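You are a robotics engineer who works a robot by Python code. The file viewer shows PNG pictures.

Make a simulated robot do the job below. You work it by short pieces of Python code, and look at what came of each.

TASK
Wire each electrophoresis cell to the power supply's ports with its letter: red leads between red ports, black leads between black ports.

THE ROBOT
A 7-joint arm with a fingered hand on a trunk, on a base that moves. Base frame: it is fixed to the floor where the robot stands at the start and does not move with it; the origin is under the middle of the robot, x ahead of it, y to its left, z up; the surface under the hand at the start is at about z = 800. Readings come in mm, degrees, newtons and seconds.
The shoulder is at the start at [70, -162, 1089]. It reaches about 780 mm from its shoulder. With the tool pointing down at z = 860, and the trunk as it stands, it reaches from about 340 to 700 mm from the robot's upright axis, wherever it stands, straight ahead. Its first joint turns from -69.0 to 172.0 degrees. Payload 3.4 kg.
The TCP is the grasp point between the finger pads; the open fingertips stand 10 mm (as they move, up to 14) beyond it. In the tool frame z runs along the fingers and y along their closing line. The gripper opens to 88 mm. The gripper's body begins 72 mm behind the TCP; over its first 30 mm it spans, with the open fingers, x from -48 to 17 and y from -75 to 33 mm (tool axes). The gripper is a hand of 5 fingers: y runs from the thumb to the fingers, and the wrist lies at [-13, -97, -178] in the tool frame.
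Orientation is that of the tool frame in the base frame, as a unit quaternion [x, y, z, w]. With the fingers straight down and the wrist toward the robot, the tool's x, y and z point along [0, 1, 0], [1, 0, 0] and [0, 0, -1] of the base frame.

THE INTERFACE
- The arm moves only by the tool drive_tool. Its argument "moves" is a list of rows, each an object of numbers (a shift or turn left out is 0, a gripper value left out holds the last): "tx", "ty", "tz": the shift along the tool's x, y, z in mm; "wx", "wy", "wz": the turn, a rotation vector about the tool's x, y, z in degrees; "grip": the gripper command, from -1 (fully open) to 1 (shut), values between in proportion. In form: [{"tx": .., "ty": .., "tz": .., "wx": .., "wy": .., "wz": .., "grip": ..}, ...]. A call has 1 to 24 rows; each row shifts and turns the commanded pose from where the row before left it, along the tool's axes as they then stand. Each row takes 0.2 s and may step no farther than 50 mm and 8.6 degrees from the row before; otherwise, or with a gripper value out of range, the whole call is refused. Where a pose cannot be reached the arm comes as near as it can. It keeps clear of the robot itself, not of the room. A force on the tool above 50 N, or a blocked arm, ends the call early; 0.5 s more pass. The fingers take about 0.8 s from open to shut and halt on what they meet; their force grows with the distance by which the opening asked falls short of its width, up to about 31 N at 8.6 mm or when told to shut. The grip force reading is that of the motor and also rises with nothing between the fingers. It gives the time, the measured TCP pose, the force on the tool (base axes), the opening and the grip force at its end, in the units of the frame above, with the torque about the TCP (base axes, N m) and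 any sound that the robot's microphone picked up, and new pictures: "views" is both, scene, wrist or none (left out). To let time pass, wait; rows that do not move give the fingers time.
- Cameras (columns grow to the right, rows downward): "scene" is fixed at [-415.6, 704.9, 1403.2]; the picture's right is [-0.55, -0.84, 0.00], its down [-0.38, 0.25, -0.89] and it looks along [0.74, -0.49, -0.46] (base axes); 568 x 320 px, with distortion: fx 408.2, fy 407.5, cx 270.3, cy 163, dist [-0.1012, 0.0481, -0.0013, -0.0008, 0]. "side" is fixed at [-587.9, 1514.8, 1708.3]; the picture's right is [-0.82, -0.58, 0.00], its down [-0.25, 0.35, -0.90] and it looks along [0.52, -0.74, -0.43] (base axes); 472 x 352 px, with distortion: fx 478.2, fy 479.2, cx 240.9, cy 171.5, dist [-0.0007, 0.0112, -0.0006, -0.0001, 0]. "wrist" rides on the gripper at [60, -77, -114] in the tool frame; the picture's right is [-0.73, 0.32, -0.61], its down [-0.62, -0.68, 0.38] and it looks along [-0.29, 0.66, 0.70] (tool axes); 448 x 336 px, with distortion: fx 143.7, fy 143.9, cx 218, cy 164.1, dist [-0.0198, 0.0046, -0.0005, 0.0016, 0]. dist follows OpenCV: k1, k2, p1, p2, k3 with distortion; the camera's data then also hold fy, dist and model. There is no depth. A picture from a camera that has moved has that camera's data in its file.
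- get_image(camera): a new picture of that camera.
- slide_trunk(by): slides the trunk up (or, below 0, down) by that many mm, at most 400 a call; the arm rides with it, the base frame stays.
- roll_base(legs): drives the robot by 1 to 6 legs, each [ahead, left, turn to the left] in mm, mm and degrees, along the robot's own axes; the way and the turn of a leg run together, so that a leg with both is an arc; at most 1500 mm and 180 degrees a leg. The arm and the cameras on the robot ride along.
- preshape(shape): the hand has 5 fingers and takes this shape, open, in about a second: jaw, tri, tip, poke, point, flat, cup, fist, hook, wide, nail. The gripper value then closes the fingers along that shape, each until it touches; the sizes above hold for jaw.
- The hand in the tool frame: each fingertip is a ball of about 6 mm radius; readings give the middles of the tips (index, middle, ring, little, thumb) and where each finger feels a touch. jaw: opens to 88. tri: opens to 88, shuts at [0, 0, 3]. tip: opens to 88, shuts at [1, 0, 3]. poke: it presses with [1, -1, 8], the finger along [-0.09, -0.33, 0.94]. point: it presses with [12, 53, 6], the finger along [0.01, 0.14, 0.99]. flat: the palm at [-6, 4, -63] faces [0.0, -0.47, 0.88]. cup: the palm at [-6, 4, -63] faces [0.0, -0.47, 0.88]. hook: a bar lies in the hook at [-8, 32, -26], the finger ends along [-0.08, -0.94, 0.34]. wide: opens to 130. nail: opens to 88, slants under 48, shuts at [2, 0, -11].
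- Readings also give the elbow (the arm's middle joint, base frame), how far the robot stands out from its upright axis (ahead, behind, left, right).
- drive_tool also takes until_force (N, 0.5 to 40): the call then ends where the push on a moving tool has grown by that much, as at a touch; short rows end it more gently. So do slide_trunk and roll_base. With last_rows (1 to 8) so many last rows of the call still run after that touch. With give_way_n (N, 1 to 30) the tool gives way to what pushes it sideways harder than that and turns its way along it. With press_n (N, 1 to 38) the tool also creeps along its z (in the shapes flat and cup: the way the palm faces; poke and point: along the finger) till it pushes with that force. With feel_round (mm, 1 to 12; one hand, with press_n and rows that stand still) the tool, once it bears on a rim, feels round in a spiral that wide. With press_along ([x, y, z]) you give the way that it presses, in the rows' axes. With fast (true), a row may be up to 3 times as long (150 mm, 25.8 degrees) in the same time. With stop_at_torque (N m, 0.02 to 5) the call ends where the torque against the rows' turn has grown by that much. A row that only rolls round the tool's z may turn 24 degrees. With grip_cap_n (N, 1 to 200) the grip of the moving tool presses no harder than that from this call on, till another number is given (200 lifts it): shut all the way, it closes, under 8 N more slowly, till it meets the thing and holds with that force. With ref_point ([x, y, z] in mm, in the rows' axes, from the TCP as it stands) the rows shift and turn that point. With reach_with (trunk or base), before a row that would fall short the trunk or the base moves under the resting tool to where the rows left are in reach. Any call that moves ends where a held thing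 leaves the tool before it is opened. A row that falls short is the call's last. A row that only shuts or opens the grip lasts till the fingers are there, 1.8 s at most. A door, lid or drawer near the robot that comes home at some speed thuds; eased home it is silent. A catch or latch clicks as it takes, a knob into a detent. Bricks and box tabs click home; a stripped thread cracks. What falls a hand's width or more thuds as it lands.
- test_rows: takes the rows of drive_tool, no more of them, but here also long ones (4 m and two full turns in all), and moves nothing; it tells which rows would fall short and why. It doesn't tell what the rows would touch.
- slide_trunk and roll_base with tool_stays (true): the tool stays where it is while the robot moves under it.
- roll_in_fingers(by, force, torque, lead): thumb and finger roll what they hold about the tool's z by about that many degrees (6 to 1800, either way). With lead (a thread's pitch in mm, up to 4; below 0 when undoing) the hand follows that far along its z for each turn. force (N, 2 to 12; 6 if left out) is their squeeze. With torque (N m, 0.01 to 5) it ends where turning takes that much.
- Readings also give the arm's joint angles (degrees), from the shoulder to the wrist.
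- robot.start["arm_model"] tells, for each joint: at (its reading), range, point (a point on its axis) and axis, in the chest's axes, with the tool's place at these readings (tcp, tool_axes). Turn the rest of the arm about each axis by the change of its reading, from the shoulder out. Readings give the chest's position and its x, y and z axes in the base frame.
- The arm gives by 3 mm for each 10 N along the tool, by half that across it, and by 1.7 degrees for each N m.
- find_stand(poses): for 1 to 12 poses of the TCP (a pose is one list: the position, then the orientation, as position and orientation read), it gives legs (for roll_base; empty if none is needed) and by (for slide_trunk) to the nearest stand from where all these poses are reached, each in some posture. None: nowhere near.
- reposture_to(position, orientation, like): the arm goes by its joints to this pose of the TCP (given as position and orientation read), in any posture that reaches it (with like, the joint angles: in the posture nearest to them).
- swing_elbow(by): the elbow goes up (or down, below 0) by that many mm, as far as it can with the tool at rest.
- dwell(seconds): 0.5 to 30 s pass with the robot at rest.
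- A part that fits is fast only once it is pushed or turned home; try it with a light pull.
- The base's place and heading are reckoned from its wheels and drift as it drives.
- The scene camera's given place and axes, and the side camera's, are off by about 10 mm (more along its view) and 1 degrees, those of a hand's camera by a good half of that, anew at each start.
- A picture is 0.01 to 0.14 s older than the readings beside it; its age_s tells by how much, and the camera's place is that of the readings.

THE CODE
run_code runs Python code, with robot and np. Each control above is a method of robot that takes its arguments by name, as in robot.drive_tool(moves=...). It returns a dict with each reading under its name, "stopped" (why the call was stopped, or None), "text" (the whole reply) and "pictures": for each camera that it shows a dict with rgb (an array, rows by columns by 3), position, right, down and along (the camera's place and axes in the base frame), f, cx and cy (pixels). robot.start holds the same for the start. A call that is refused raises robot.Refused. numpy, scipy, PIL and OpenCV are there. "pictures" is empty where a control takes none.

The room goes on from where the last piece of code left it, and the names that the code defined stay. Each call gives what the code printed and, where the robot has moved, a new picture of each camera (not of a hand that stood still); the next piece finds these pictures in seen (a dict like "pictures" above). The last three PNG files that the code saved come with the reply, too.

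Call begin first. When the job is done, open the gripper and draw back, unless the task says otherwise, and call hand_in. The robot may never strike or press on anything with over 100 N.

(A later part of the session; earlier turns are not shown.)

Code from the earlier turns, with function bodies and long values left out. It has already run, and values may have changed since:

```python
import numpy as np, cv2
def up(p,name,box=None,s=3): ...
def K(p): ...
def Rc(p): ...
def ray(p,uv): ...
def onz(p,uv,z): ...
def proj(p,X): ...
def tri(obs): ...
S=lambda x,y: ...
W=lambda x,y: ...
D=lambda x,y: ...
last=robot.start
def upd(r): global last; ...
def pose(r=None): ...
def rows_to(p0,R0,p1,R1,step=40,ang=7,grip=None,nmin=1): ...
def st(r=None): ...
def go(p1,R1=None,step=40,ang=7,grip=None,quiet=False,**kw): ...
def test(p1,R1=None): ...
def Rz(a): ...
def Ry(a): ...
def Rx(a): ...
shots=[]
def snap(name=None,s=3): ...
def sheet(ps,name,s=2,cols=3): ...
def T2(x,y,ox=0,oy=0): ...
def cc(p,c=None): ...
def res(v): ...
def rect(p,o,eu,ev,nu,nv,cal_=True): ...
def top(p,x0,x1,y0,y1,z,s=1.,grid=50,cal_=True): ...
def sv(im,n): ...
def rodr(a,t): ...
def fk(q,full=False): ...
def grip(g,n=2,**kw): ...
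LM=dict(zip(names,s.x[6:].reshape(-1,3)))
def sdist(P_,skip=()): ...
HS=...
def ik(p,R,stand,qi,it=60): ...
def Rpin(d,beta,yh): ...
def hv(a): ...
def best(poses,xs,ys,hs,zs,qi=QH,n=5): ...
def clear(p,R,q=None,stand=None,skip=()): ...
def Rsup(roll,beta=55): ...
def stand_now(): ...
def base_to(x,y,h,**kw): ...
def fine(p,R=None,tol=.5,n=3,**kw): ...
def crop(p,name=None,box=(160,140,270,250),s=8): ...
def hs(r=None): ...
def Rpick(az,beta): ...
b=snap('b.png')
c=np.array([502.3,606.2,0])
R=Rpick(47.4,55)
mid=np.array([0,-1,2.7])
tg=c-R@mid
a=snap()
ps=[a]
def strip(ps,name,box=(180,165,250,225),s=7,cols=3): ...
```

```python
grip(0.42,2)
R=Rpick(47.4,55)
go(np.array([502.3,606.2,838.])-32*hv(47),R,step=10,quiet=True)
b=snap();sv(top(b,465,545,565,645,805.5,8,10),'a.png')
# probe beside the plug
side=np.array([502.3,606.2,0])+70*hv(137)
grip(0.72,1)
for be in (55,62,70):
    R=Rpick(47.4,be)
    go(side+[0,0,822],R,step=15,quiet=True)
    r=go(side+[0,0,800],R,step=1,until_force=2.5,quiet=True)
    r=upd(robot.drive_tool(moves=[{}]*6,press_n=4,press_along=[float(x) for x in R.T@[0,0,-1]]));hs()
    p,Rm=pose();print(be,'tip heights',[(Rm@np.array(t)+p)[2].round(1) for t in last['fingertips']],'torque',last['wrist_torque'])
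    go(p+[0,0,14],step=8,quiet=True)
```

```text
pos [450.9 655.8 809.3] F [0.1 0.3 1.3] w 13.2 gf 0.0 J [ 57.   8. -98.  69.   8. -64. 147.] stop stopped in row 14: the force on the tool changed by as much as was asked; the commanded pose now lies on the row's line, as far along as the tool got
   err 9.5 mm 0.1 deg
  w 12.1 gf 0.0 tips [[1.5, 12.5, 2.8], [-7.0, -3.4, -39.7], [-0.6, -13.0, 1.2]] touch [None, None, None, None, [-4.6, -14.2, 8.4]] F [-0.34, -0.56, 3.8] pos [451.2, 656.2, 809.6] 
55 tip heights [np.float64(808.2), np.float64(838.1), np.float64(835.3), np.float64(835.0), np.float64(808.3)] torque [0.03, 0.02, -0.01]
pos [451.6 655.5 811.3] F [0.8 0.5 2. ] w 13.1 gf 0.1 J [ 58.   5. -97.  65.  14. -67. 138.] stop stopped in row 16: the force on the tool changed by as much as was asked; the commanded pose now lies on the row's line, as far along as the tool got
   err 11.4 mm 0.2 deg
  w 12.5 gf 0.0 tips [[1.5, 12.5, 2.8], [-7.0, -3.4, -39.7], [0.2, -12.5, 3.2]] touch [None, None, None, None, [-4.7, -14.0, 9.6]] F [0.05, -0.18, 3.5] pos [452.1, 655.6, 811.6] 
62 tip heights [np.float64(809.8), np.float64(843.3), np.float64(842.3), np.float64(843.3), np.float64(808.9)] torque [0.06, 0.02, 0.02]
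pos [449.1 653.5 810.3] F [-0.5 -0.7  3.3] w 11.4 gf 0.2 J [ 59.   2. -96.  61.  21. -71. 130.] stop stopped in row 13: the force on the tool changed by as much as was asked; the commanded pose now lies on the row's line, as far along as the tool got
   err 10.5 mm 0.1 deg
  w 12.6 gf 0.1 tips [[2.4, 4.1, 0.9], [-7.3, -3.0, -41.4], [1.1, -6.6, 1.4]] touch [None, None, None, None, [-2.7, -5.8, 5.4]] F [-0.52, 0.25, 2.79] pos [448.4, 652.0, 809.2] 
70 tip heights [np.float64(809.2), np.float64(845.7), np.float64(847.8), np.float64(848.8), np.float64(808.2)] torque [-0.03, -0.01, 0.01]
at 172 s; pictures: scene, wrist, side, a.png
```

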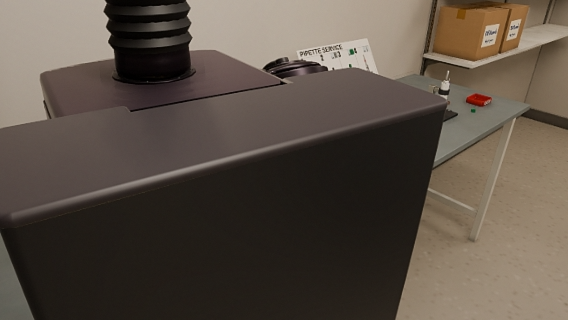

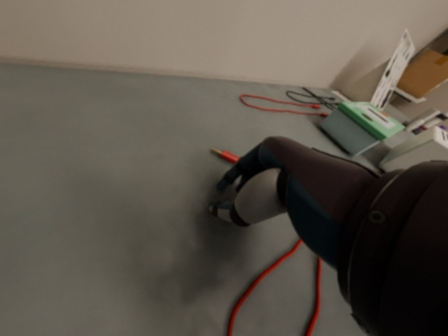

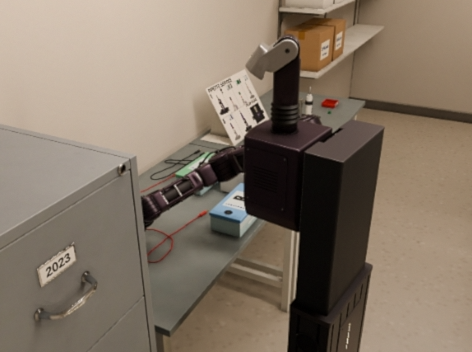

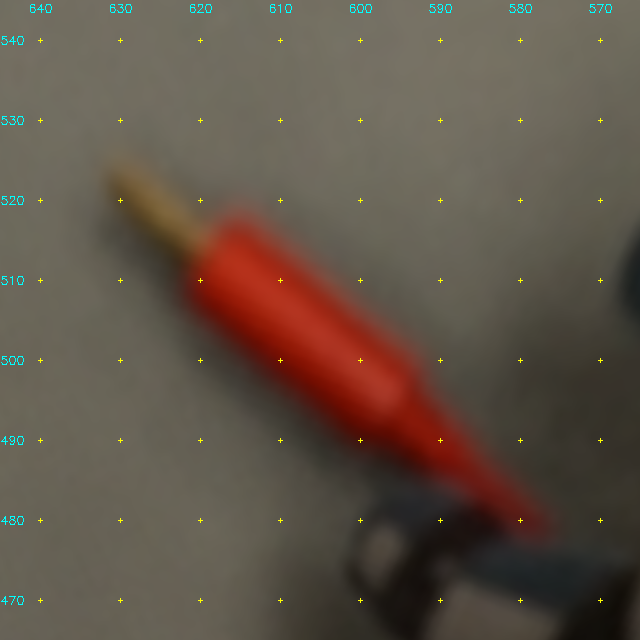

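```python
go(pose()[0]+[0,0,20],step=10,quiet=True)
upd(robot.preshape(shape='nail'));grip(0.5,2);hs()
c=np.array([503.3,607.5,0]);R=Rpick(47.4,62);mid=np.array([1.5,-0.5,-10.5])
def tcp_for(pt,R,mid): return np.array(pt,float)-R@mid
go(tcp_for(c+[0,0,840],R,mid),R,step=15,quiet=True)
go(tcp_for(c+[0,0,820],R,mid),R,step=8,quiet=True);st();a0=snap()
r=go(tcp_for(c+[0,0,798],R,mid),R,step=1,until_force=2.5)
def heights(): 
    p,Rm=pose();return [float((Rm@np.array(t)+p)[2].round(1)) for t in last['fingertips']]
dn=[float(x) for x in R.T@[0,0,-1]]
upd(robot.drive_tool(moves=[{}]*4,press_n=3,press_along=dn));hs();print(heights())
a1=snap()
upd(robot.drive_tool(moves=[dict(grip=1)]*8,press_n=3,press_along=dn,grip_cap_n=5));hs();print(heights())
grip(1,4);hs()
a=snap()
strip([a0,a1,a],'a.png')
```

```text
w 22.6 gf 0.0 tips [[2.2, 17.6, -11.4], [-8.5, -3.5, -37.8], [2.3, -18.1, -11.3]] touch None F [0.23, 0.04, 0.07] pos [448.9, 651.5, 842.1] 
pos [506.3 609.7 808.2] F [ 0.  -0.3  0.2] w 22.2 gf 0.0 J [ 59.   6. -93.  52.  17. -54. 130.] stop None
pos [506.8 607.1 797.9] F [0.6 0.  1.8] w 22.2 gf 0.1 J [ 58.   5. -93.  50.  17. -53. 129.] stop stopped in row 15: the force on the tool changed by as much as was asked; the commanded pose now lies on the row's line, as far along as the tool got
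   err 10.3 mm 0.3 deg
  w 22.2 gf 0.0 tips [[2.4, 16.6, -10.3], [-6.4, -2.4, -40.4], [2.3, -18.1, -11.3]] touch [None, [-10.7, 1.3, -21.4], None, None, None] F [0.26, 0.08, 2.31] pos [505.3, 607.8, 798.1] 
[808.3, 830.8, 830.5, 830.4, 809.2]
  w 6.4 gf 5.0 tips [[2.8, 6.6, -9.5], [-7.1, -2.5, -47.7], [1.5, -12.0, -12.2]] touch [[2.8, 4.0, -10.0], None, None, None, [3.2, -8.4, -10.0]] F [0.89, -0.35, 2.3] pos [506.4, 608.7, 797.3] 
[807.0, 836.1, 835.2, 834.1, 808.8]
  w 6.4 gf 5.1 tips [[2.8, 6.6, -9.5], [-7.1, -2.5, -47.7], [1.5, -12.0, -12.2]] touch [[2.8, 4.7, -9.7], None, None, None, [2.9, -7.5, -10.3]] F [0.84, -0.11, 2.59] pos [506.3, 608.7, 797.3]
at 187 s; pictures: scene, wrist, side, a.png
```

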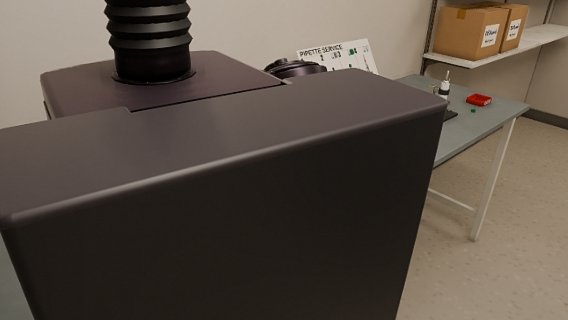

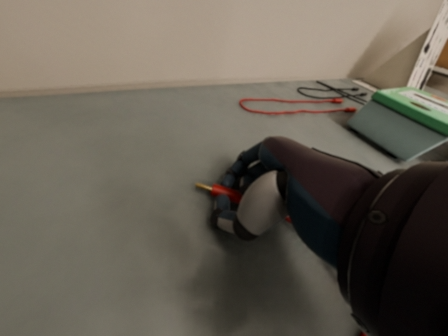

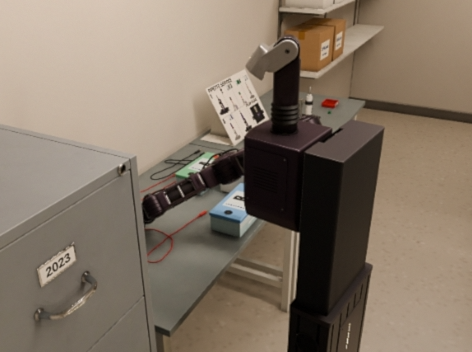

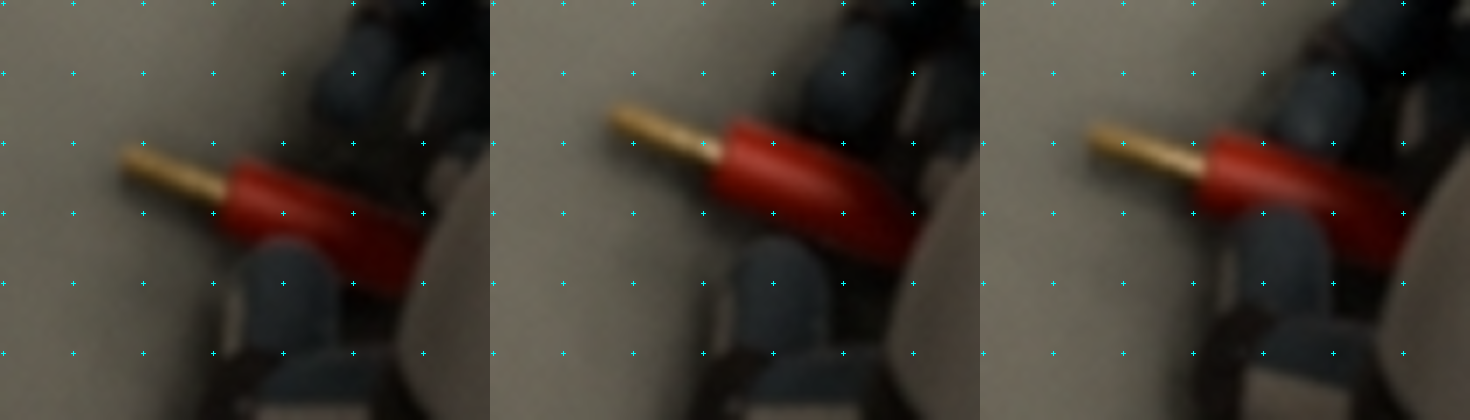

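```python
ps=[a]
go(pose()[0]+[0,0,8],step=3,quiet=True);hs();ps.append(snap())
for i in range(4):
    upd(robot.dwell(seconds=15));hs();ps.append(snap())
strip(ps,'a.png')
```

```text
w 5.8 gf 3.3 tips [[2.8, 6.6, -9.5], [-6.3, -4.0, -45.8], [2.0, -13.3, -12.0]] touch [[2.4, 3.6, -8.8], None, None, None, [2.0, -8.4, -9.6]] F [0.8, -0.3, 0.4] pos [505.7, 606.7, 803.9] 
  w 6.0 gf 2.6 tips [[2.8, 6.6, -9.5], [-6.8, -3.1, -44.9], [0.6, -12.8, -12.0]] touch [[2.2, 2.9, -7.9], None, None, None, [2.1, -8.7, -8.4]] F [0.02, -0.01, -0.06] pos [505.8, 606.9, 803.8] 
  w 6.0 gf 2.8 tips [[2.8, 6.6, -9.5], [-6.8, -3.1, -44.9], [2.1, -12.8, -12.0]] touch [[2.3, 3.0, -9.1], None, None, None, [2.0, -7.7, -9.4]] F [0.05, -0.04, -0.15] pos [505.8, 606.9, 803.8] 
  w 6.0 gf 3.1 tips [[2.8, 6.6, -9.5], [-6.8, -3.1, -44.9], [2.1, -12.8, -12.0]] touch [[1.7, 2.8, -8.2], None, None, None, [1.9, -8.4, -8.9]] F [0.06, 0.01, -0.15] pos [505.8, 606.9, 803.8] 
  w 6.0 gf 3.3 tips [[2.8, 6.6, -9.5], [-6.8, -3.1, -44.9], [2.1, -12.8, -12.0]] touch [[1.8, 2.8, -8.9], None, None, None, [2.0, -8.2, -8.8]] F [0.05, 0.0, -0.11] pos [505.8, 606.9, 803.8]
at 248 s; pictures: scene, wrist, side, a.png
```

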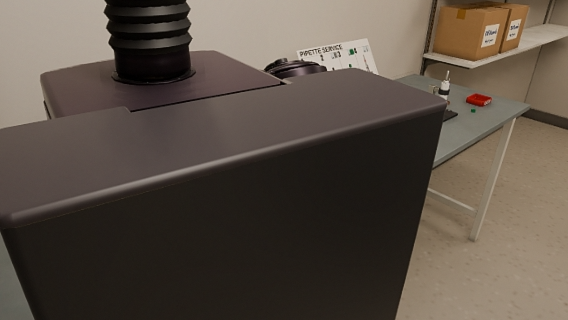

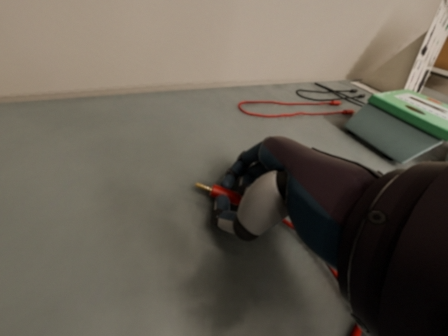

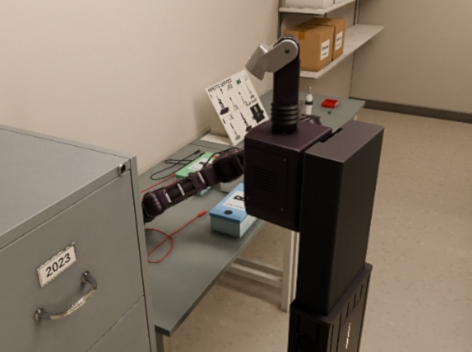

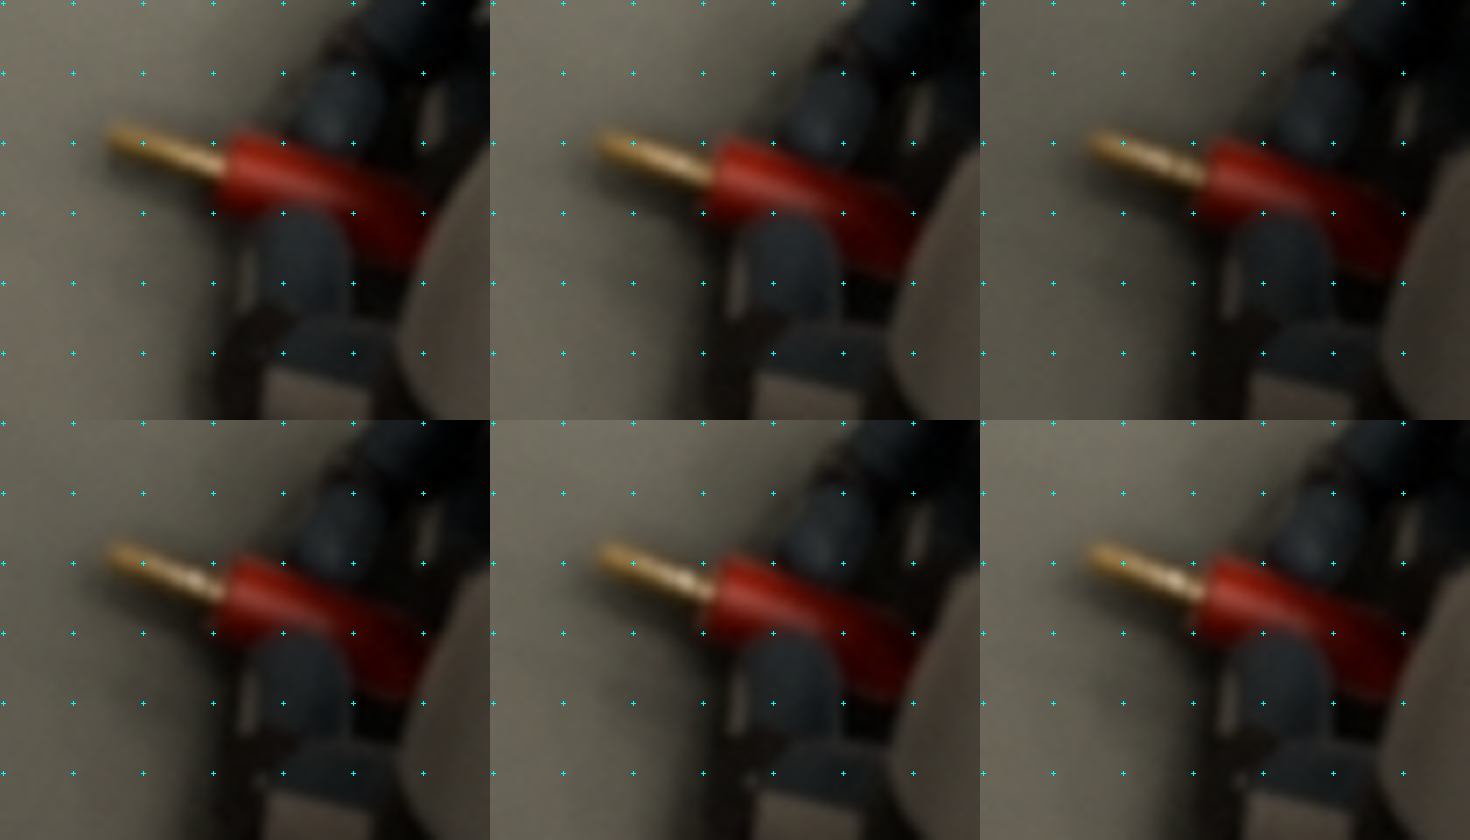

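```python
ps=[ps[-1]]
grip(1,5,grip_cap_n=10);hs();ps.append(snap())
for i in range(2):
    upd(robot.dwell(seconds=12));hs();ps.append(snap())
print(last['text'])
strip(ps,'a.png',cols=2)
```

```text
w 4.8 gf 4.5 tips [[2.8, 6.6, -9.5], [-6.9, -2.6, -47.2], [3.7, -12.3, -12.2]] touch [[2.3, 3.0, -8.4], None, None, None, [3.3, -7.3, -7.7]] F [-0.09, -0.03, -0.35] pos [505.8, 606.9, 803.8] 
  w 4.9 gf 4.5 tips [[2.8, 6.6, -9.5], [-6.9, -2.6, -47.2], [1.6, -12.1, -12.5]] touch [[2.7, 2.6, -7.6], None, None, None, [1.9, -7.7, -7.9]] F [0.01, -0.06, -0.09] pos [505.8, 606.9, 803.8] 
  w 4.5 gf 4.4 tips [[2.8, 6.6, -9.5], [-6.9, -2.6, -47.2], [1.6, -12.1, -12.5]] touch [[1.0, 3.2, -8.0], None, None, None, [1.0, -8.6, -7.8]] F [0.07, -0.09, -0.13] pos [505.8, 606.9, 803.8] 
clock: 272.8
position: [505.8, 606.9, 803.8]
orientation: [0.888, 0.391, 0.221, -0.098]
force: [-1.5, -0.3, 0.1]
mean force: [0.07, -0.09, -0.13]
wrist_torque: [-0.02, -0.01, -0.03]
width: 4.5
gripper_force: 4.4
shape: nail
fingertips: [[2.8, 6.6, -9.5], [-6.9, -2.6, -47.2], [-20.4, -4.6, -53.5], [-31.1, -5.5, -56.9], [1.6, -12.1, -12.5]]
touch: [[1.0, 3.2, -8.0], -, -, -, [1.0, -8.6, -7.8]]
joint angles: [58.2, 5.4, -92.2, 51.1, 16.7, -53.9, 129.2]
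elbow: [202.4, 439.8, 1068.2]
trunk travel left (down, up): [-719.0, 221.0]
robot x, y, heading: [-130.9, 601.6, -0.5]
stands out: [667.0, 261.0, 261.0, 261.0]
chest position: [-130.6, 600.4, 1232.7]
chest axes: [[1.0, -0.0044, -0.0011], [0.0044, 1.0, 0.0008], [0.0011, -0.0008, 1.0]]
at 273 s; pictures: scene, wrist, side, a.png
```

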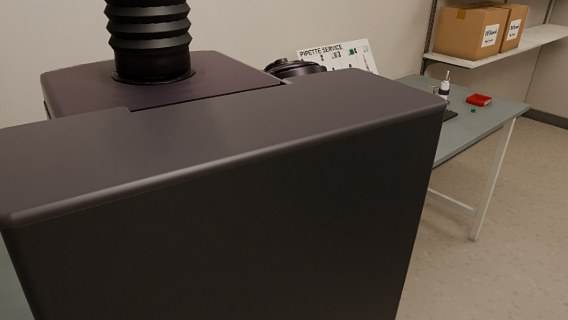

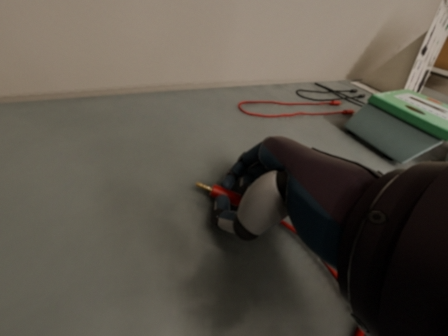

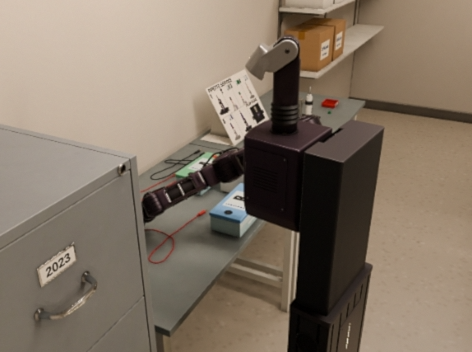

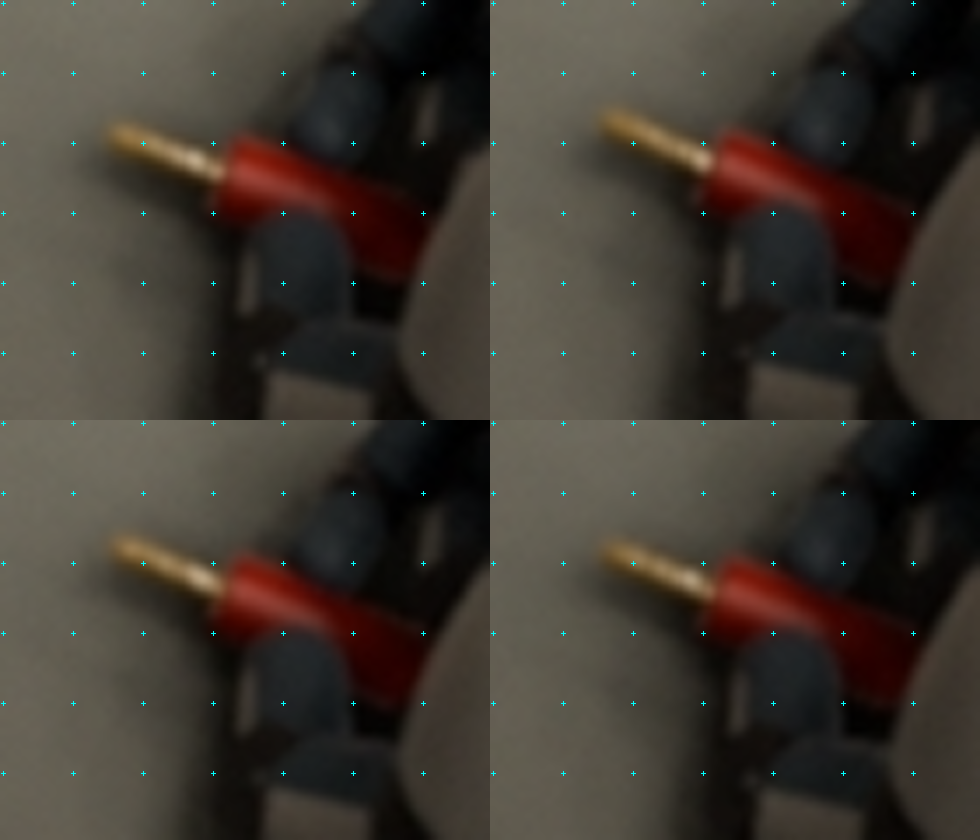

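```python
go(pose()[0]+[0,0,-6.5],step=2,quiet=True)
grip(0.5,3,grip_cap_n=5)
R=Rpick(47.4,78)
go(pose()[0]+[0,0,15],step=8,quiet=True)
go(tcp_for(np.array([503.3,607.5,845])-30*hv(47),R,mid),R,step=15,quiet=True);st()
b=snap();sv(top(b,465,545,565,645,805.5,8,10),'a.png')
```

```text
pos [485.1 588.  836.7] F [ 0.  -0.3 -0.4] w 21.9 gf 0.1 J [ 64.   7. -91.  59.  29. -72. 114.] stop None
   err 3.5 mm 0.2 deg
pos [485.1 588.  836.7] F [ 0.  -0.3 -0.4] w 21.9 gf 0.1 J [ 64.   7. -91.  59.  29. -72. 114.] stop None
at 277 s; pictures: scene, wrist, side, a.png
```

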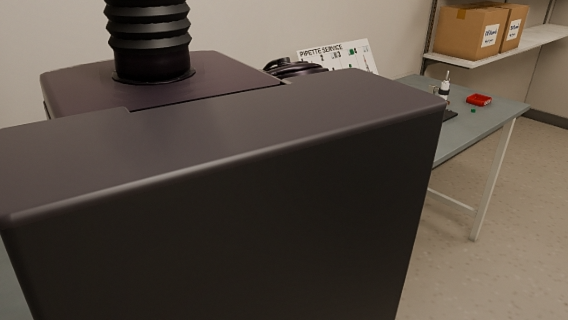

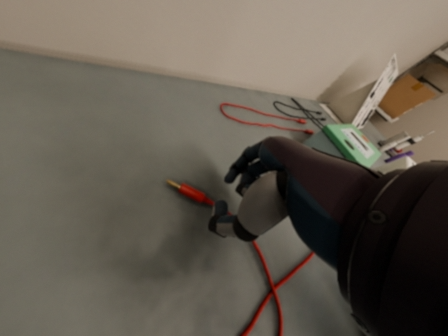

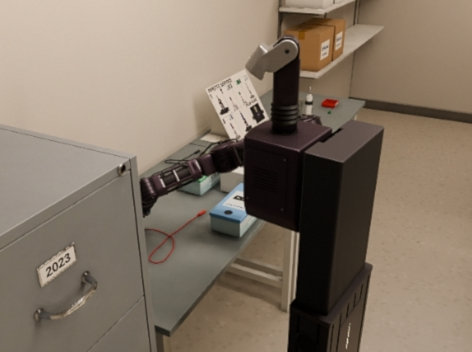

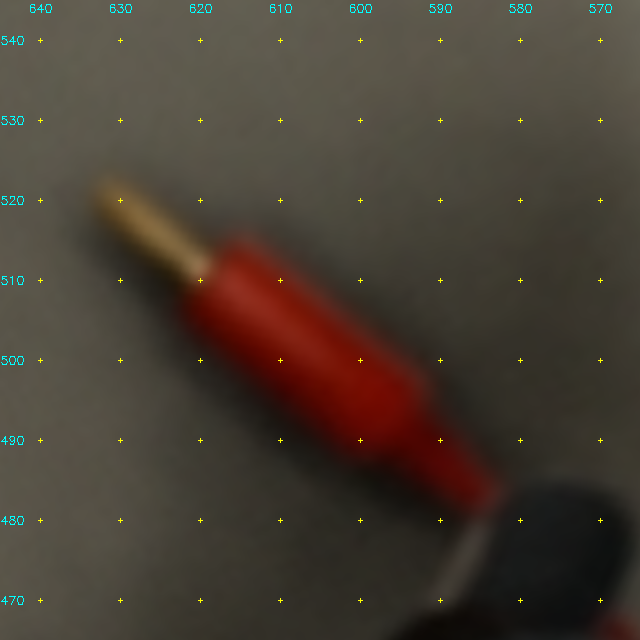

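```python
def nailpick(c,az,beta,back=2,cap=5,press=3,zt=800):
    R=Rpick(az,beta);c=np.array([c[0],c[1],0.])-back*hv(az)
    go(tcp_for(c+[0,0,zt+32],R,mid),R,step=15,quiet=True)
    tg=tcp_for(c+[0,0,zt+19],R,mid);go(tg,R,step=6,quiet=True)
    print('approach err',pose()[0]-tg)
    r=go(tcp_for(c+[0,0,zt-2],R,mid),R,step=1,until_force=2.5,quiet=True)
    dn=[float(x) for x in R.T@[0,0,-1]]
    upd(robot.drive_tool(moves=[{}]*4,press_n=press,press_along=dn));hs();print(heights())
    upd(robot.drive_tool(moves=[dict(grip=1)]*8,press_n=press,press_along=dn,grip_cap_n=cap));hs();print(heights())
    grip(1,3);hs()
nailpick((501.5,607.7),50.5,78)
ps=[snap()]
go(pose()[0]+[0,0,8],step=3,quiet=True);hs();ps.append(snap())
upd(robot.dwell(seconds=10));hs();ps.append(snap())
grip(1,5,grip_cap_n=10);hs();ps.append(snap())
for i in range(2):
    upd(robot.dwell(seconds=12));hs();ps.append(snap())
strip(ps,'a.png')
```

```text
approach err [ 1.2 -0.2  0.5]
pos [500.3 607.8 795.5] F [ 0.6 -0.3 -0.6] w 22.6 gf 0.0 J [ 60.  -4. -91.  35.  28. -58. 108.] stop stopped in row 17: the force on the tool changed by as much as was asked; the commanded pose now lies on the row's line, as far along as the tool got
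   err 8.2 mm 0.4 deg
  w 22.2 gf 0.1 tips [[1.5, 16.6, -11.2], [-7.8, -2.9, -40.3], [2.4, -16.2, -12.5]] touch [[-2.7, 12.9, -5.2], None, None, None, [-1.8, -15.4, -4.5]] F [-0.35, -0.16, 2.55] pos [500.2, 608.2, 795.1] 
[806.3, 832.8, 835.5, 838.9, 807.8]
  w 8.8 gf 4.9 tips [[3.6, 8.4, -11.0], [-7.7, -2.8, -46.3], [1.6, -11.5, -11.3]] touch [[1.8, 5.8, -9.7], None, None, None, [2.2, -7.9, -9.7]] F [0.16, 0.07, 2.65] pos [500.4, 608.4, 793.6] 
[805.1, 837.2, 840.1, 841.5, 805.0]
  w 8.8 gf 4.9 tips [[3.6, 8.4, -11.0], [-8.3, -2.2, -47.7], [1.6, -11.5, -11.3]] touch [[1.9, 5.5, -10.4], None, None, None, [1.6, -8.0, -11.2]] F [0.94, -0.07, 2.44] pos [500.4, 608.4, 793.6] 
  w 7.2 gf 2.5 tips [[2.6, 8.7, -10.0], [-8.4, -1.9, -46.0], [2.2, -13.2, -12.0]] touch [[2.7, 4.4, -9.7], None, None, None, [2.2, -8.6, -10.8]] F [1.9, 0.3, -0.7] pos [501.1, 609.3, 800.6] 
  w 7.6 gf 2.9 tips [[2.6, 8.7, -10.0], [-8.4, -1.9, -46.0], [2.2, -13.2, -12.0]] touch [[3.0, 4.4, -10.1], None, None, None, [2.9, -7.4, -12.0]] F [-0.02, -0.01, -0.22] pos [501.1, 609.3, 800.6] 
  w 6.8 gf 4.3 tips [[2.6, 6.9, -10.6], [-8.1, -2.6, -47.1], [2.1, -12.7, -10.6]] touch [[3.1, 3.9, -11.5], None, None, None, [2.4, -8.5, -11.5]] F [0.07, -0.31, -0.34] pos [501.1, 609.3, 800.6] 
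  w 6.6 gf 4.0 tips [[3.2, 8.5, -10.3], [-8.1, -2.6, -47.1], [2.1, -12.5, -11.6]] touch [[3.7, 3.9, -9.2], None, None, None, [3.3, -8.2, -11.1]] F [0.0, 0.03, -0.22] pos [501.1, 609.3, 800.6] 
  w 6.6 gf 4.5 tips [[3.2, 8.5, -10.3], [-8.1, -2.6, -47.1], [2.1, -12.5, -11.6]] touch [[3.5, 3.7, -9.9], None, None, None, [3.0, -8.8, -10.7]] F [0.09, -0.04, -0.12] pos [501.1, 609.3, 800.6]
at 322 s; pictures: scene, wrist, side, a.png
```

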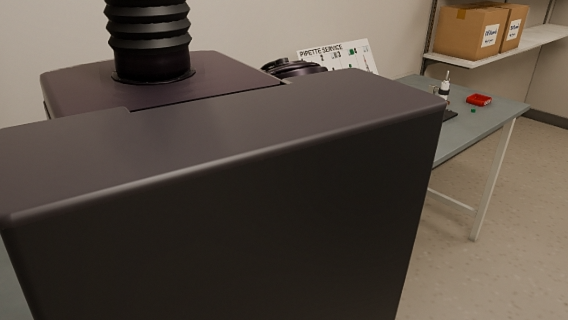

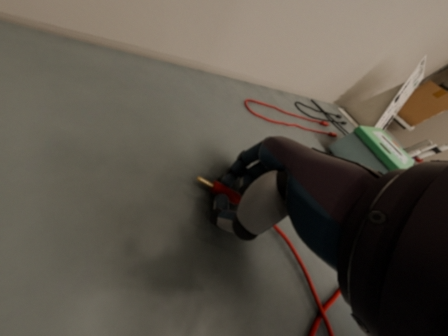

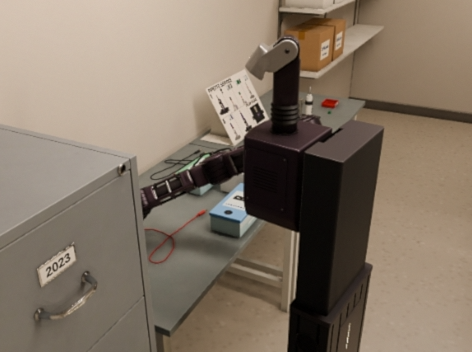

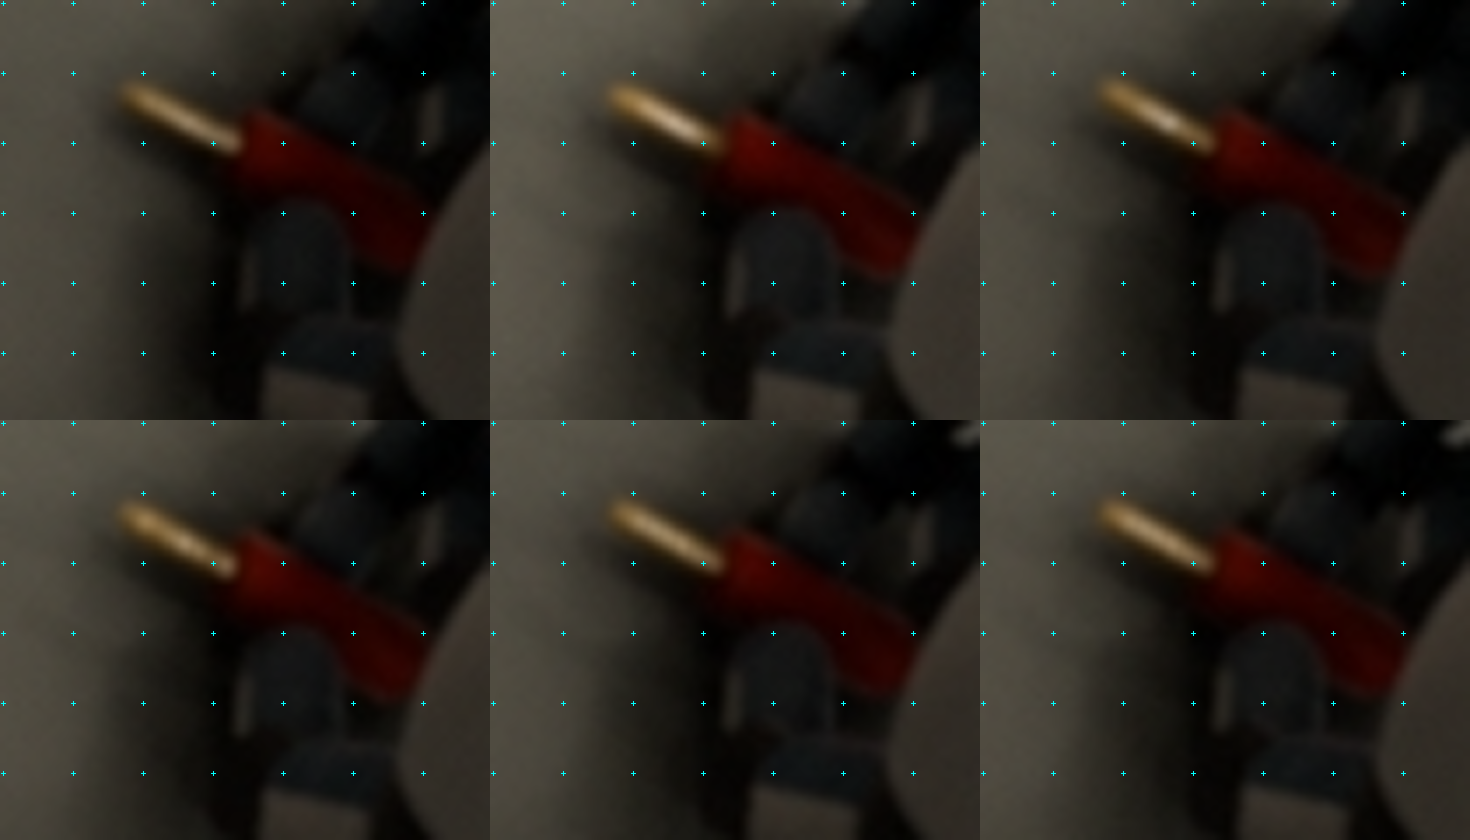

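```python
ps=[ps[-1]]
for cap in (16,24):
    grip(1,5,grip_cap_n=cap);hs()
    upd(robot.dwell(seconds=10));hs();ps.append(snap())
strip(ps,'a.png')
```

```text
w 6.4 gf 7.4 tips [[3.2, 8.5, -10.3], [-8.3, -1.0, -49.1], [3.1, -11.8, -12.2]] touch [[3.0, 3.5, -9.9], None, None, None, [2.8, -7.6, -12.6]] F [0.19, -0.08, 0.03] pos [501.1, 609.3, 800.6] 
  w 6.1 gf 7.6 tips [[3.2, 8.5, -10.3], [-8.3, -1.0, -49.1], [1.6, -11.9, -10.6]] touch [[2.6, 3.4, -9.8], None, None, None, [2.5, -7.6, -10.6]] F [0.07, -0.02, -0.1] pos [501.1, 609.3, 800.6] 
  w 5.4 gf 10.6 tips [[3.0, 7.2, -10.2], [-8.3, -1.0, -49.1], [2.7, -10.6, -12.2]] touch [[3.2, 4.0, -9.8], None, None, None, [2.9, -7.6, -11.4]] F [0.02, -0.08, -0.08] pos [501.1, 609.3, 800.6] 
  w 5.4 gf 10.5 tips [[3.9, 7.0, -9.9], [-8.3, -1.0, -49.1], [2.8, -12.0, -12.2]] touch [[2.5, 4.1, -9.9], None, None, None, [3.0, -8.1, -11.0]] F [-0.06, 0.0, -0.08] pos [501.1, 609.3, 800.6]
at 345 s; pictures: scene, wrist, side, a.png
```

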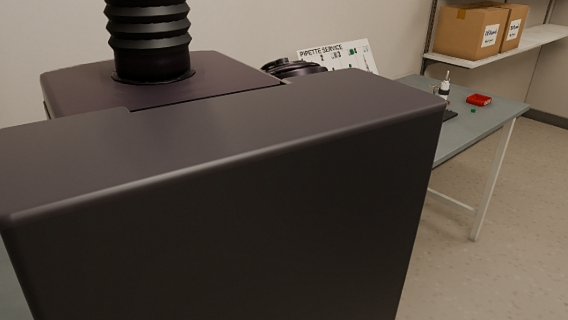

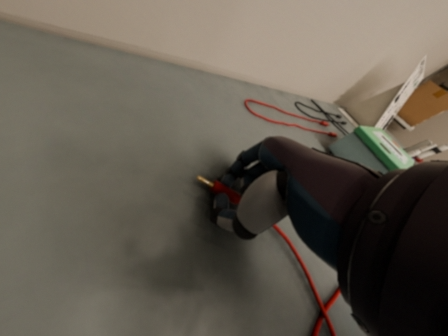

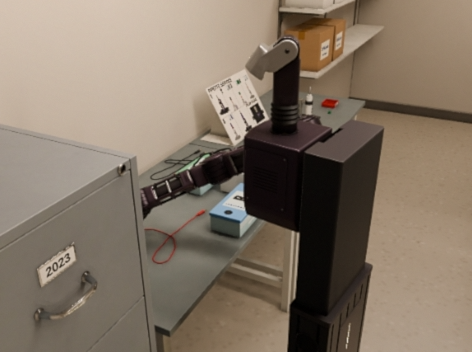

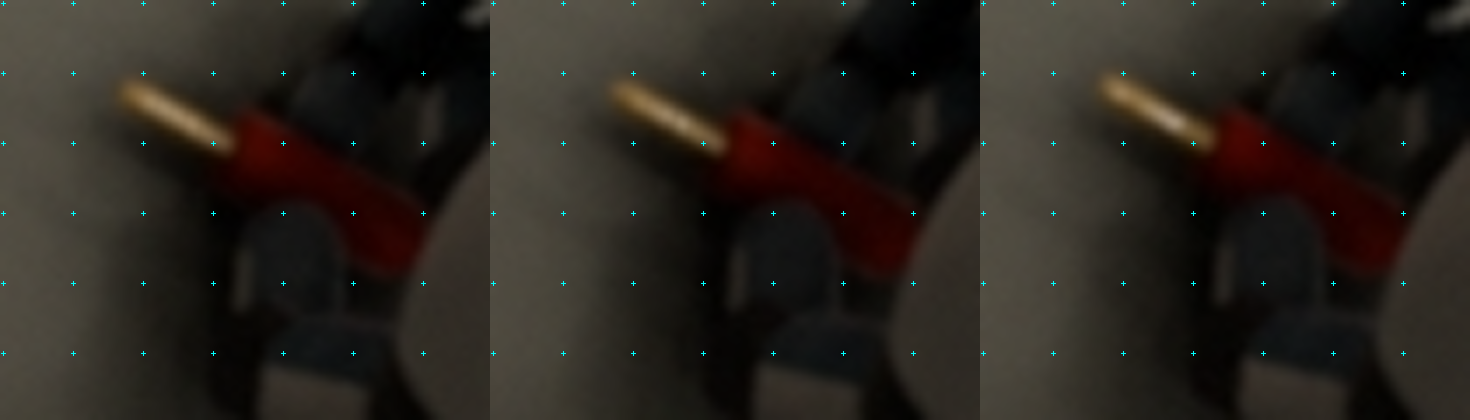

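```python
grip(1,2,grip_cap_n=18)
ref=[s_ for s_ in shots if abs(s_['tcp'][2]-793.6)<.2][-1]
def zoom(p,name=None,box=(188,166,238,206),s=16,pts=(),gam=.7):
    im=crop(p,None,box,s);im=(255*(im/255.)**gam).astype(np.uint8).copy()
    for u in range(box[0],box[2]):
        if u%5==0:
            cv2.putText(im,str(u),(int((u-box[0]+.5)*s)-12,12),0,.4,(0,255,255),1)
            for v in range(box[1],box[3]):
                if v%5==0: cv2.drawMarker(im,(int((u-box[0]+.5)*s),int((v-box[1]+.5)*s)),(0,255,255),cv2.MARKER_CROSS,4)
    for v in range(box[1],box[3]):
        if v%5==0: cv2.putText(im,str(v),(0,int((v-box[1]+.5)*s)+4),0,.4,(0,255,255),1)
    for u,v in pts: cv2.circle(im,(int((u-box[0]+.5)*s),int((v-box[1]+.5)*s)),1,(0,255,0),-1)
    if name: sv(im,name)
    return im
def plugpts(tip,d,view,PL=17):
    n=np.cross(d,view);n/=np.linalg.norm(n);m=np.cross(n,d);P_=[]
    for s_ in np.arange(2,PL,1.): P_+=[tip-d*s_+2*n,tip-d*s_-2*n]
    for t in np.linspace(-1.5,1.5,7): P_.append(tip-2*d+2*(np.cos(t)*d+np.sin(t)*n))
    for s_ in np.arange(PL,PL+30.1,1.5): P_+=[tip-d*s_+5.5*n,tip-d*s_-5.5*n]
    for t in np.linspace(0,6.28,24): P_.append(tip-d*PL+5.5*(np.cos(t)*n+np.sin(t)*m))
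    return np.array(P_)
q=cc(ref)
T_=onz(q,(196.9,177.1),805.5);F_=onz(q,(213.6,185.6),805.5);d=(T_-F_)/np.linalg.norm(T_-F_)
print(T_,F_,np.linalg.norm(T_-F_),'tool tip',ref['R'].T@(T_-ref['tcp']),'front',ref['R'].T@(F_-ref['tcp']),'dir',(ref['R'].T@d).round(3).tolist())
pp=proj(q,plugpts(T_,d,T_-q['position']))
now=snap()
sv(np.hstack([zoom(ref,pts=pp),zoom(now,pts=pp)]),'a.png')
for nm,pt,yaws in [('Br',LM['Br'],(75,90,105)),('Ar',LM['Ar'],(120,135,150))]:
  for yaw in yaws:
    R=Rpin([0,0,-1],78,hv(yaw));p=tcp_for(pt+[0,0,14],R,mid);print(nm,yaw,clear(p,R))
    best([(p,R)],[-450,-300,-150,-20],[-100,50,200,350],[0,25],[1000,1150],n=2)
```

```text
[516.2 635.9 805.5] [505.8 621.2 805.5] 18.020357081312063 tool tip [33.1 -5.1 -5. ] front [15.5 -3.9 -8.8] dir [0.975, -0.069, 0.212]
Br 75 (3.6, 'cellB', 1)
(np.float64(30.9), (-450, 350, 0, 1150), (3.6, 'cellB', 1), [array([  78.,   31., -116.,   70.,  -49.,  -29.,   65.])])
(np.float64(28.7), (-450, 350, 0, 1000), (3.6, 'cellB', 1), [array([  99.,   37., -118.,   86.,  -16.,  -24.,   40.])])
Br 90 (3.6, 'cellB', 1)
(np.float64(52.9), (-450, 350, 0, 1000), (3.6, 'cellB', 1), [array([ 85.,  43., -94.,  78., -36.,   2.,  41.])])
(np.float64(49.0), (-450, 350, 25, 1000), (3.6, 'cellB', 1), [array([ 78.,  82., -88.,  95., -38.,  -1.,  43.])])
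Br 105 (1.4, 'ps', 13)
(np.float64(54.4), (-450, 200, 25, 1000), (1.4, 'ps', 13), [array([ 82.,  64., -91.,  90., -35.,   2.,  39.])])
(np.float64(50.1), (-450, 350, 0, 1000), (1.4, 'ps', 13), [array([ 77.,  39., -77.,  63., -28.,  31.,  22.])])
Ar 120 (-15.5, 'ps', 15)
(np.float64(61.9), (-150, -100, 25, 1000), (-15.5, 'ps', 15), [array([ 80.,  45., -85.,  77., -36.,  12.,  35.])])
(np.float64(55.5), (-150, 50, 25, 1000), (-15.5, 'ps', 15), [array([ 75.,  65., -80.,  83., -18.,  25.,  16.])])
Ar 135 (4.5, 'cellA', 1)
(np.float64(42.5), (-20, 50, 0, 1000), (4.5, 'cellA', 1), [array([ 68.,  39., -69.,  91., -42.,  38.,  32.])])
(np.float64(41.9), (-150, -100, 25, 1000), (4.5, 'cellA', 1), [array([ 77.,  40., -77.,  60., -25.,  39.,  18.])])
Ar 150 (4.5, 'cellA', 1)
(np.float64(43.3), (-20, -100, 25, 1000), (4.5, 'cellA', 1), [array([ 68.,  51., -70.,  91., -34.,  38.,  26.])])
(np.float64(31.1), (-20, -100, 25, 1150), (4.5, 'cellA', 1), [array([ 40.,  37., -44.,  76., -50.,  50.,  13.])])
at 345 s; pictures: scene, wrist, side, a.png
```

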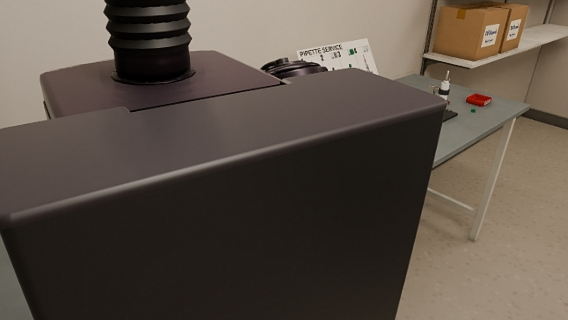

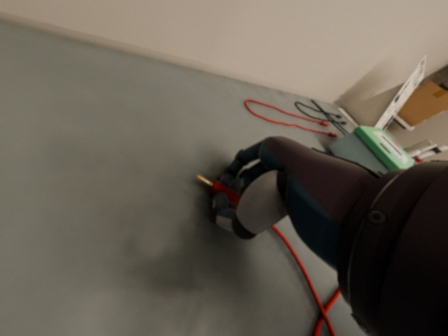

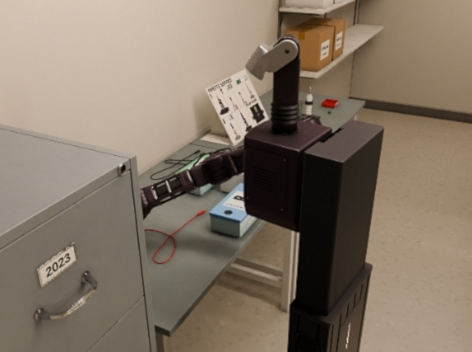

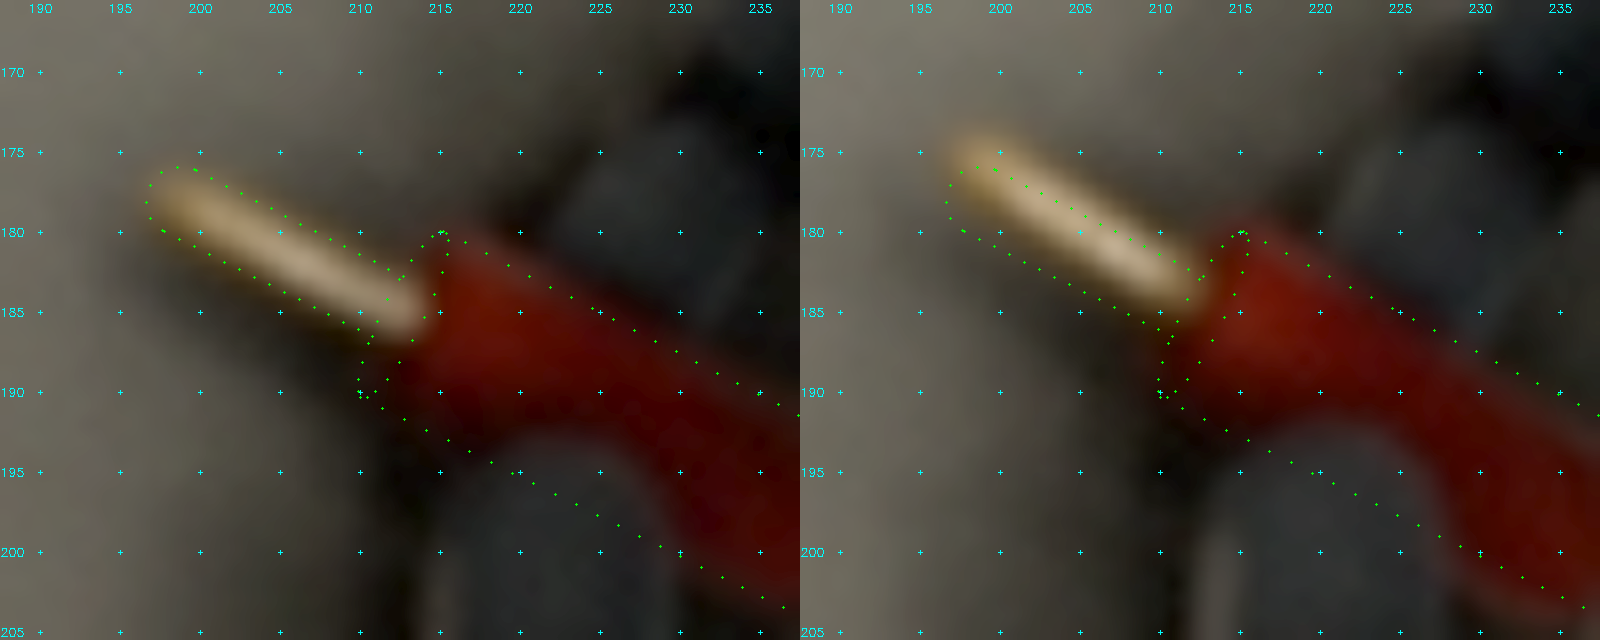

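```python
r=go(pose()[0]+[0,0,-12],step=1,until_force=2,quiet=True)
upd(robot.drive_tool(moves=[{}]*5,press_n=2,press_along=[float(x) for x in pose()[1].T@[0,0,-1]]));hs();print(heights())
ref=snap()
go(pose()[0]+[0,0,10],step=3,quiet=True);hs()
now=snap()
sv(np.hstack([zoom(ref,pts=pp),zoom(now,pts=pp)]),'a.png')
def clear(p,R,q=None,stand=None,skip=(),first=11):
    P_=HS[:,:3]@R.T+p;r=HS[:,3]
    if q is not None:
        Rb=Rz(stand[2]);o=np.array([stand[0],stand[1],stand[3]]);pts=fk(q,True)[2]@Rb.T+o
        ar=np.array([pts[3]+(pts[5]-pts[3])*t for t in np.linspace(0,1,5)]+[pts[1]+(pts[3]-pts[1])*t for t in np.linspace(0,1,5)])
        ch=np.array([[x,y,-120] for x in(20,95) for y in(-40,40)]+[[-60,y,780-stand[3]] for y in(-40,40)])@Rb.T+o
        P_=np.vstack([P_,ar,ch]);r=np.r_[r,[50]*10,[45]*4,[60]*2]
    d={n:(v-r)[14:] for n,v in sdist(P_,skip).items()}
    n=min(d,key=lambda k:d[k].min());return round(float(d[n].min()),1),n,int(d[n].argmin())+14
for yaw in (135,145,155):
    R=Rpin([0,0,-1],78,hv(yaw));p=tcp_for(LM['Ar']+[0,0,13],R,mid);print(yaw,clear(p,R))
    best([(p,R),(p+[0,0,110],R)],[-150,-80],[-200,-100,0],[10,25,40],[1050,1130],n=3)
```

```text
pos [501.8 608.  794.7] F [0.  0.4 0.3] w 5.5 gf 9.7 J [ 60.  -4. -91.  35.  28. -58. 107.] stop stopped in row 8: the force on the tool changed by as much as was asked; the commanded pose now lies on the row's line, as far along as the tool got
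   err 6.3 mm 0.0 deg
  w 6.3 gf 7.8 tips [[4.8, 6.9, -10.6], [-8.3, -1.0, -49.1], [2.2, -11.9, -11.7]] touch [[3.2, 4.1, -11.4], None, None, None, [2.0, -7.5, -11.2]] F [0.12, -0.15, 1.46] pos [501.0, 608.2, 795.5] 
[806.9, 841.7, 844.4, 846.7, 807.4]
  w 6.0 gf 7.9 tips [[2.7, 6.1, -10.0], [-8.3, -1.0, -49.1], [2.7, -11.3, -11.9]] touch [[3.0, 4.5, -10.0], None, None, None, [2.5, -8.3, -12.2]] F [-0.3, 0.2, -0.6] pos [502.4, 608.6, 804.2] 
135 (7.1, 'ps', 15)
(np.float64(53.0), (-80, -200, 25, 1050), (7.1, 'ps', 15), [array([ 65.,  30., -66.,  72., -53.,  24.,  35.]), array([ 92.,  34., -93.,  77., -25.,  17.,  32.])])
(np.float64(52.7), (-80, -100, 25, 1050), (7.1, 'ps', 15), [array([ 58.,  46., -61.,  84., -48.,  28.,  31.]), array([ 90.,  51., -91.,  88., -23.,  22.,  29.])])
(np.float64(46.5), (-150, -200, 40, 1050), (7.1, 'ps', 15), [array([ 64.,  45., -63.,  60., -33.,  33.,  18.]), array([  95.,   50., -100.,   66.,   -6.,   28.,   16.])])
145 (27.3, 'table', 17)
(np.float64(46.8), (-80, -200, 40, 1050), (27.3, 'table', 17), [array([ 58.,  50., -59.,  75., -38.,  34.,  22.]), array([ 93.,  56., -95.,  80., -14.,  29.,  20.])])
(np.float64(39.9), (-80, -200, 25, 1050), (27.3, 'table', 17), [array([ 66.,  26., -63.,  60., -43.,  41.,  21.]), array([ 87.,  31., -85.,  65., -23.,  36.,  25.])])
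(np.float64(39.2), (-80, -100, 40, 1050), (27.3, 'table', 17), [array([ 52.,  66., -59.,  84., -22.,  38.,  10.]), array([ 103.,   71., -108.,   89.,   -5.,   36.,   11.])])
155 (27.3, 'table', 17)
(np.float64(30.4), (-80, -200, 40, 1050), (27.3, 'table', 17), [array([ 64.,  47., -64.,  63., -29.,  51.,  12.]), array([ 91.,  52., -92.,  68., -11.,  47.,  15.])])
(np.float64(26.6), (-80, -100, 40, 1050), (27.3, 'table', 17), [array([ 60.,  63., -66.,  73., -18.,  54.,   5.]), array([ 100.,   67., -105.,   78.,   -3.,   53.,    8.])])
(np.float64(22.5), (-80, -200, 40, 1130), (27.3, 'table', 17), [array([ 51.,  38., -47.,  51., -40.,  59.,   5.]), array([ 70.,  49., -71.,  65., -24.,  49.,  13.])])
at 350 s; pictures: scene, wrist, side, a.png
```

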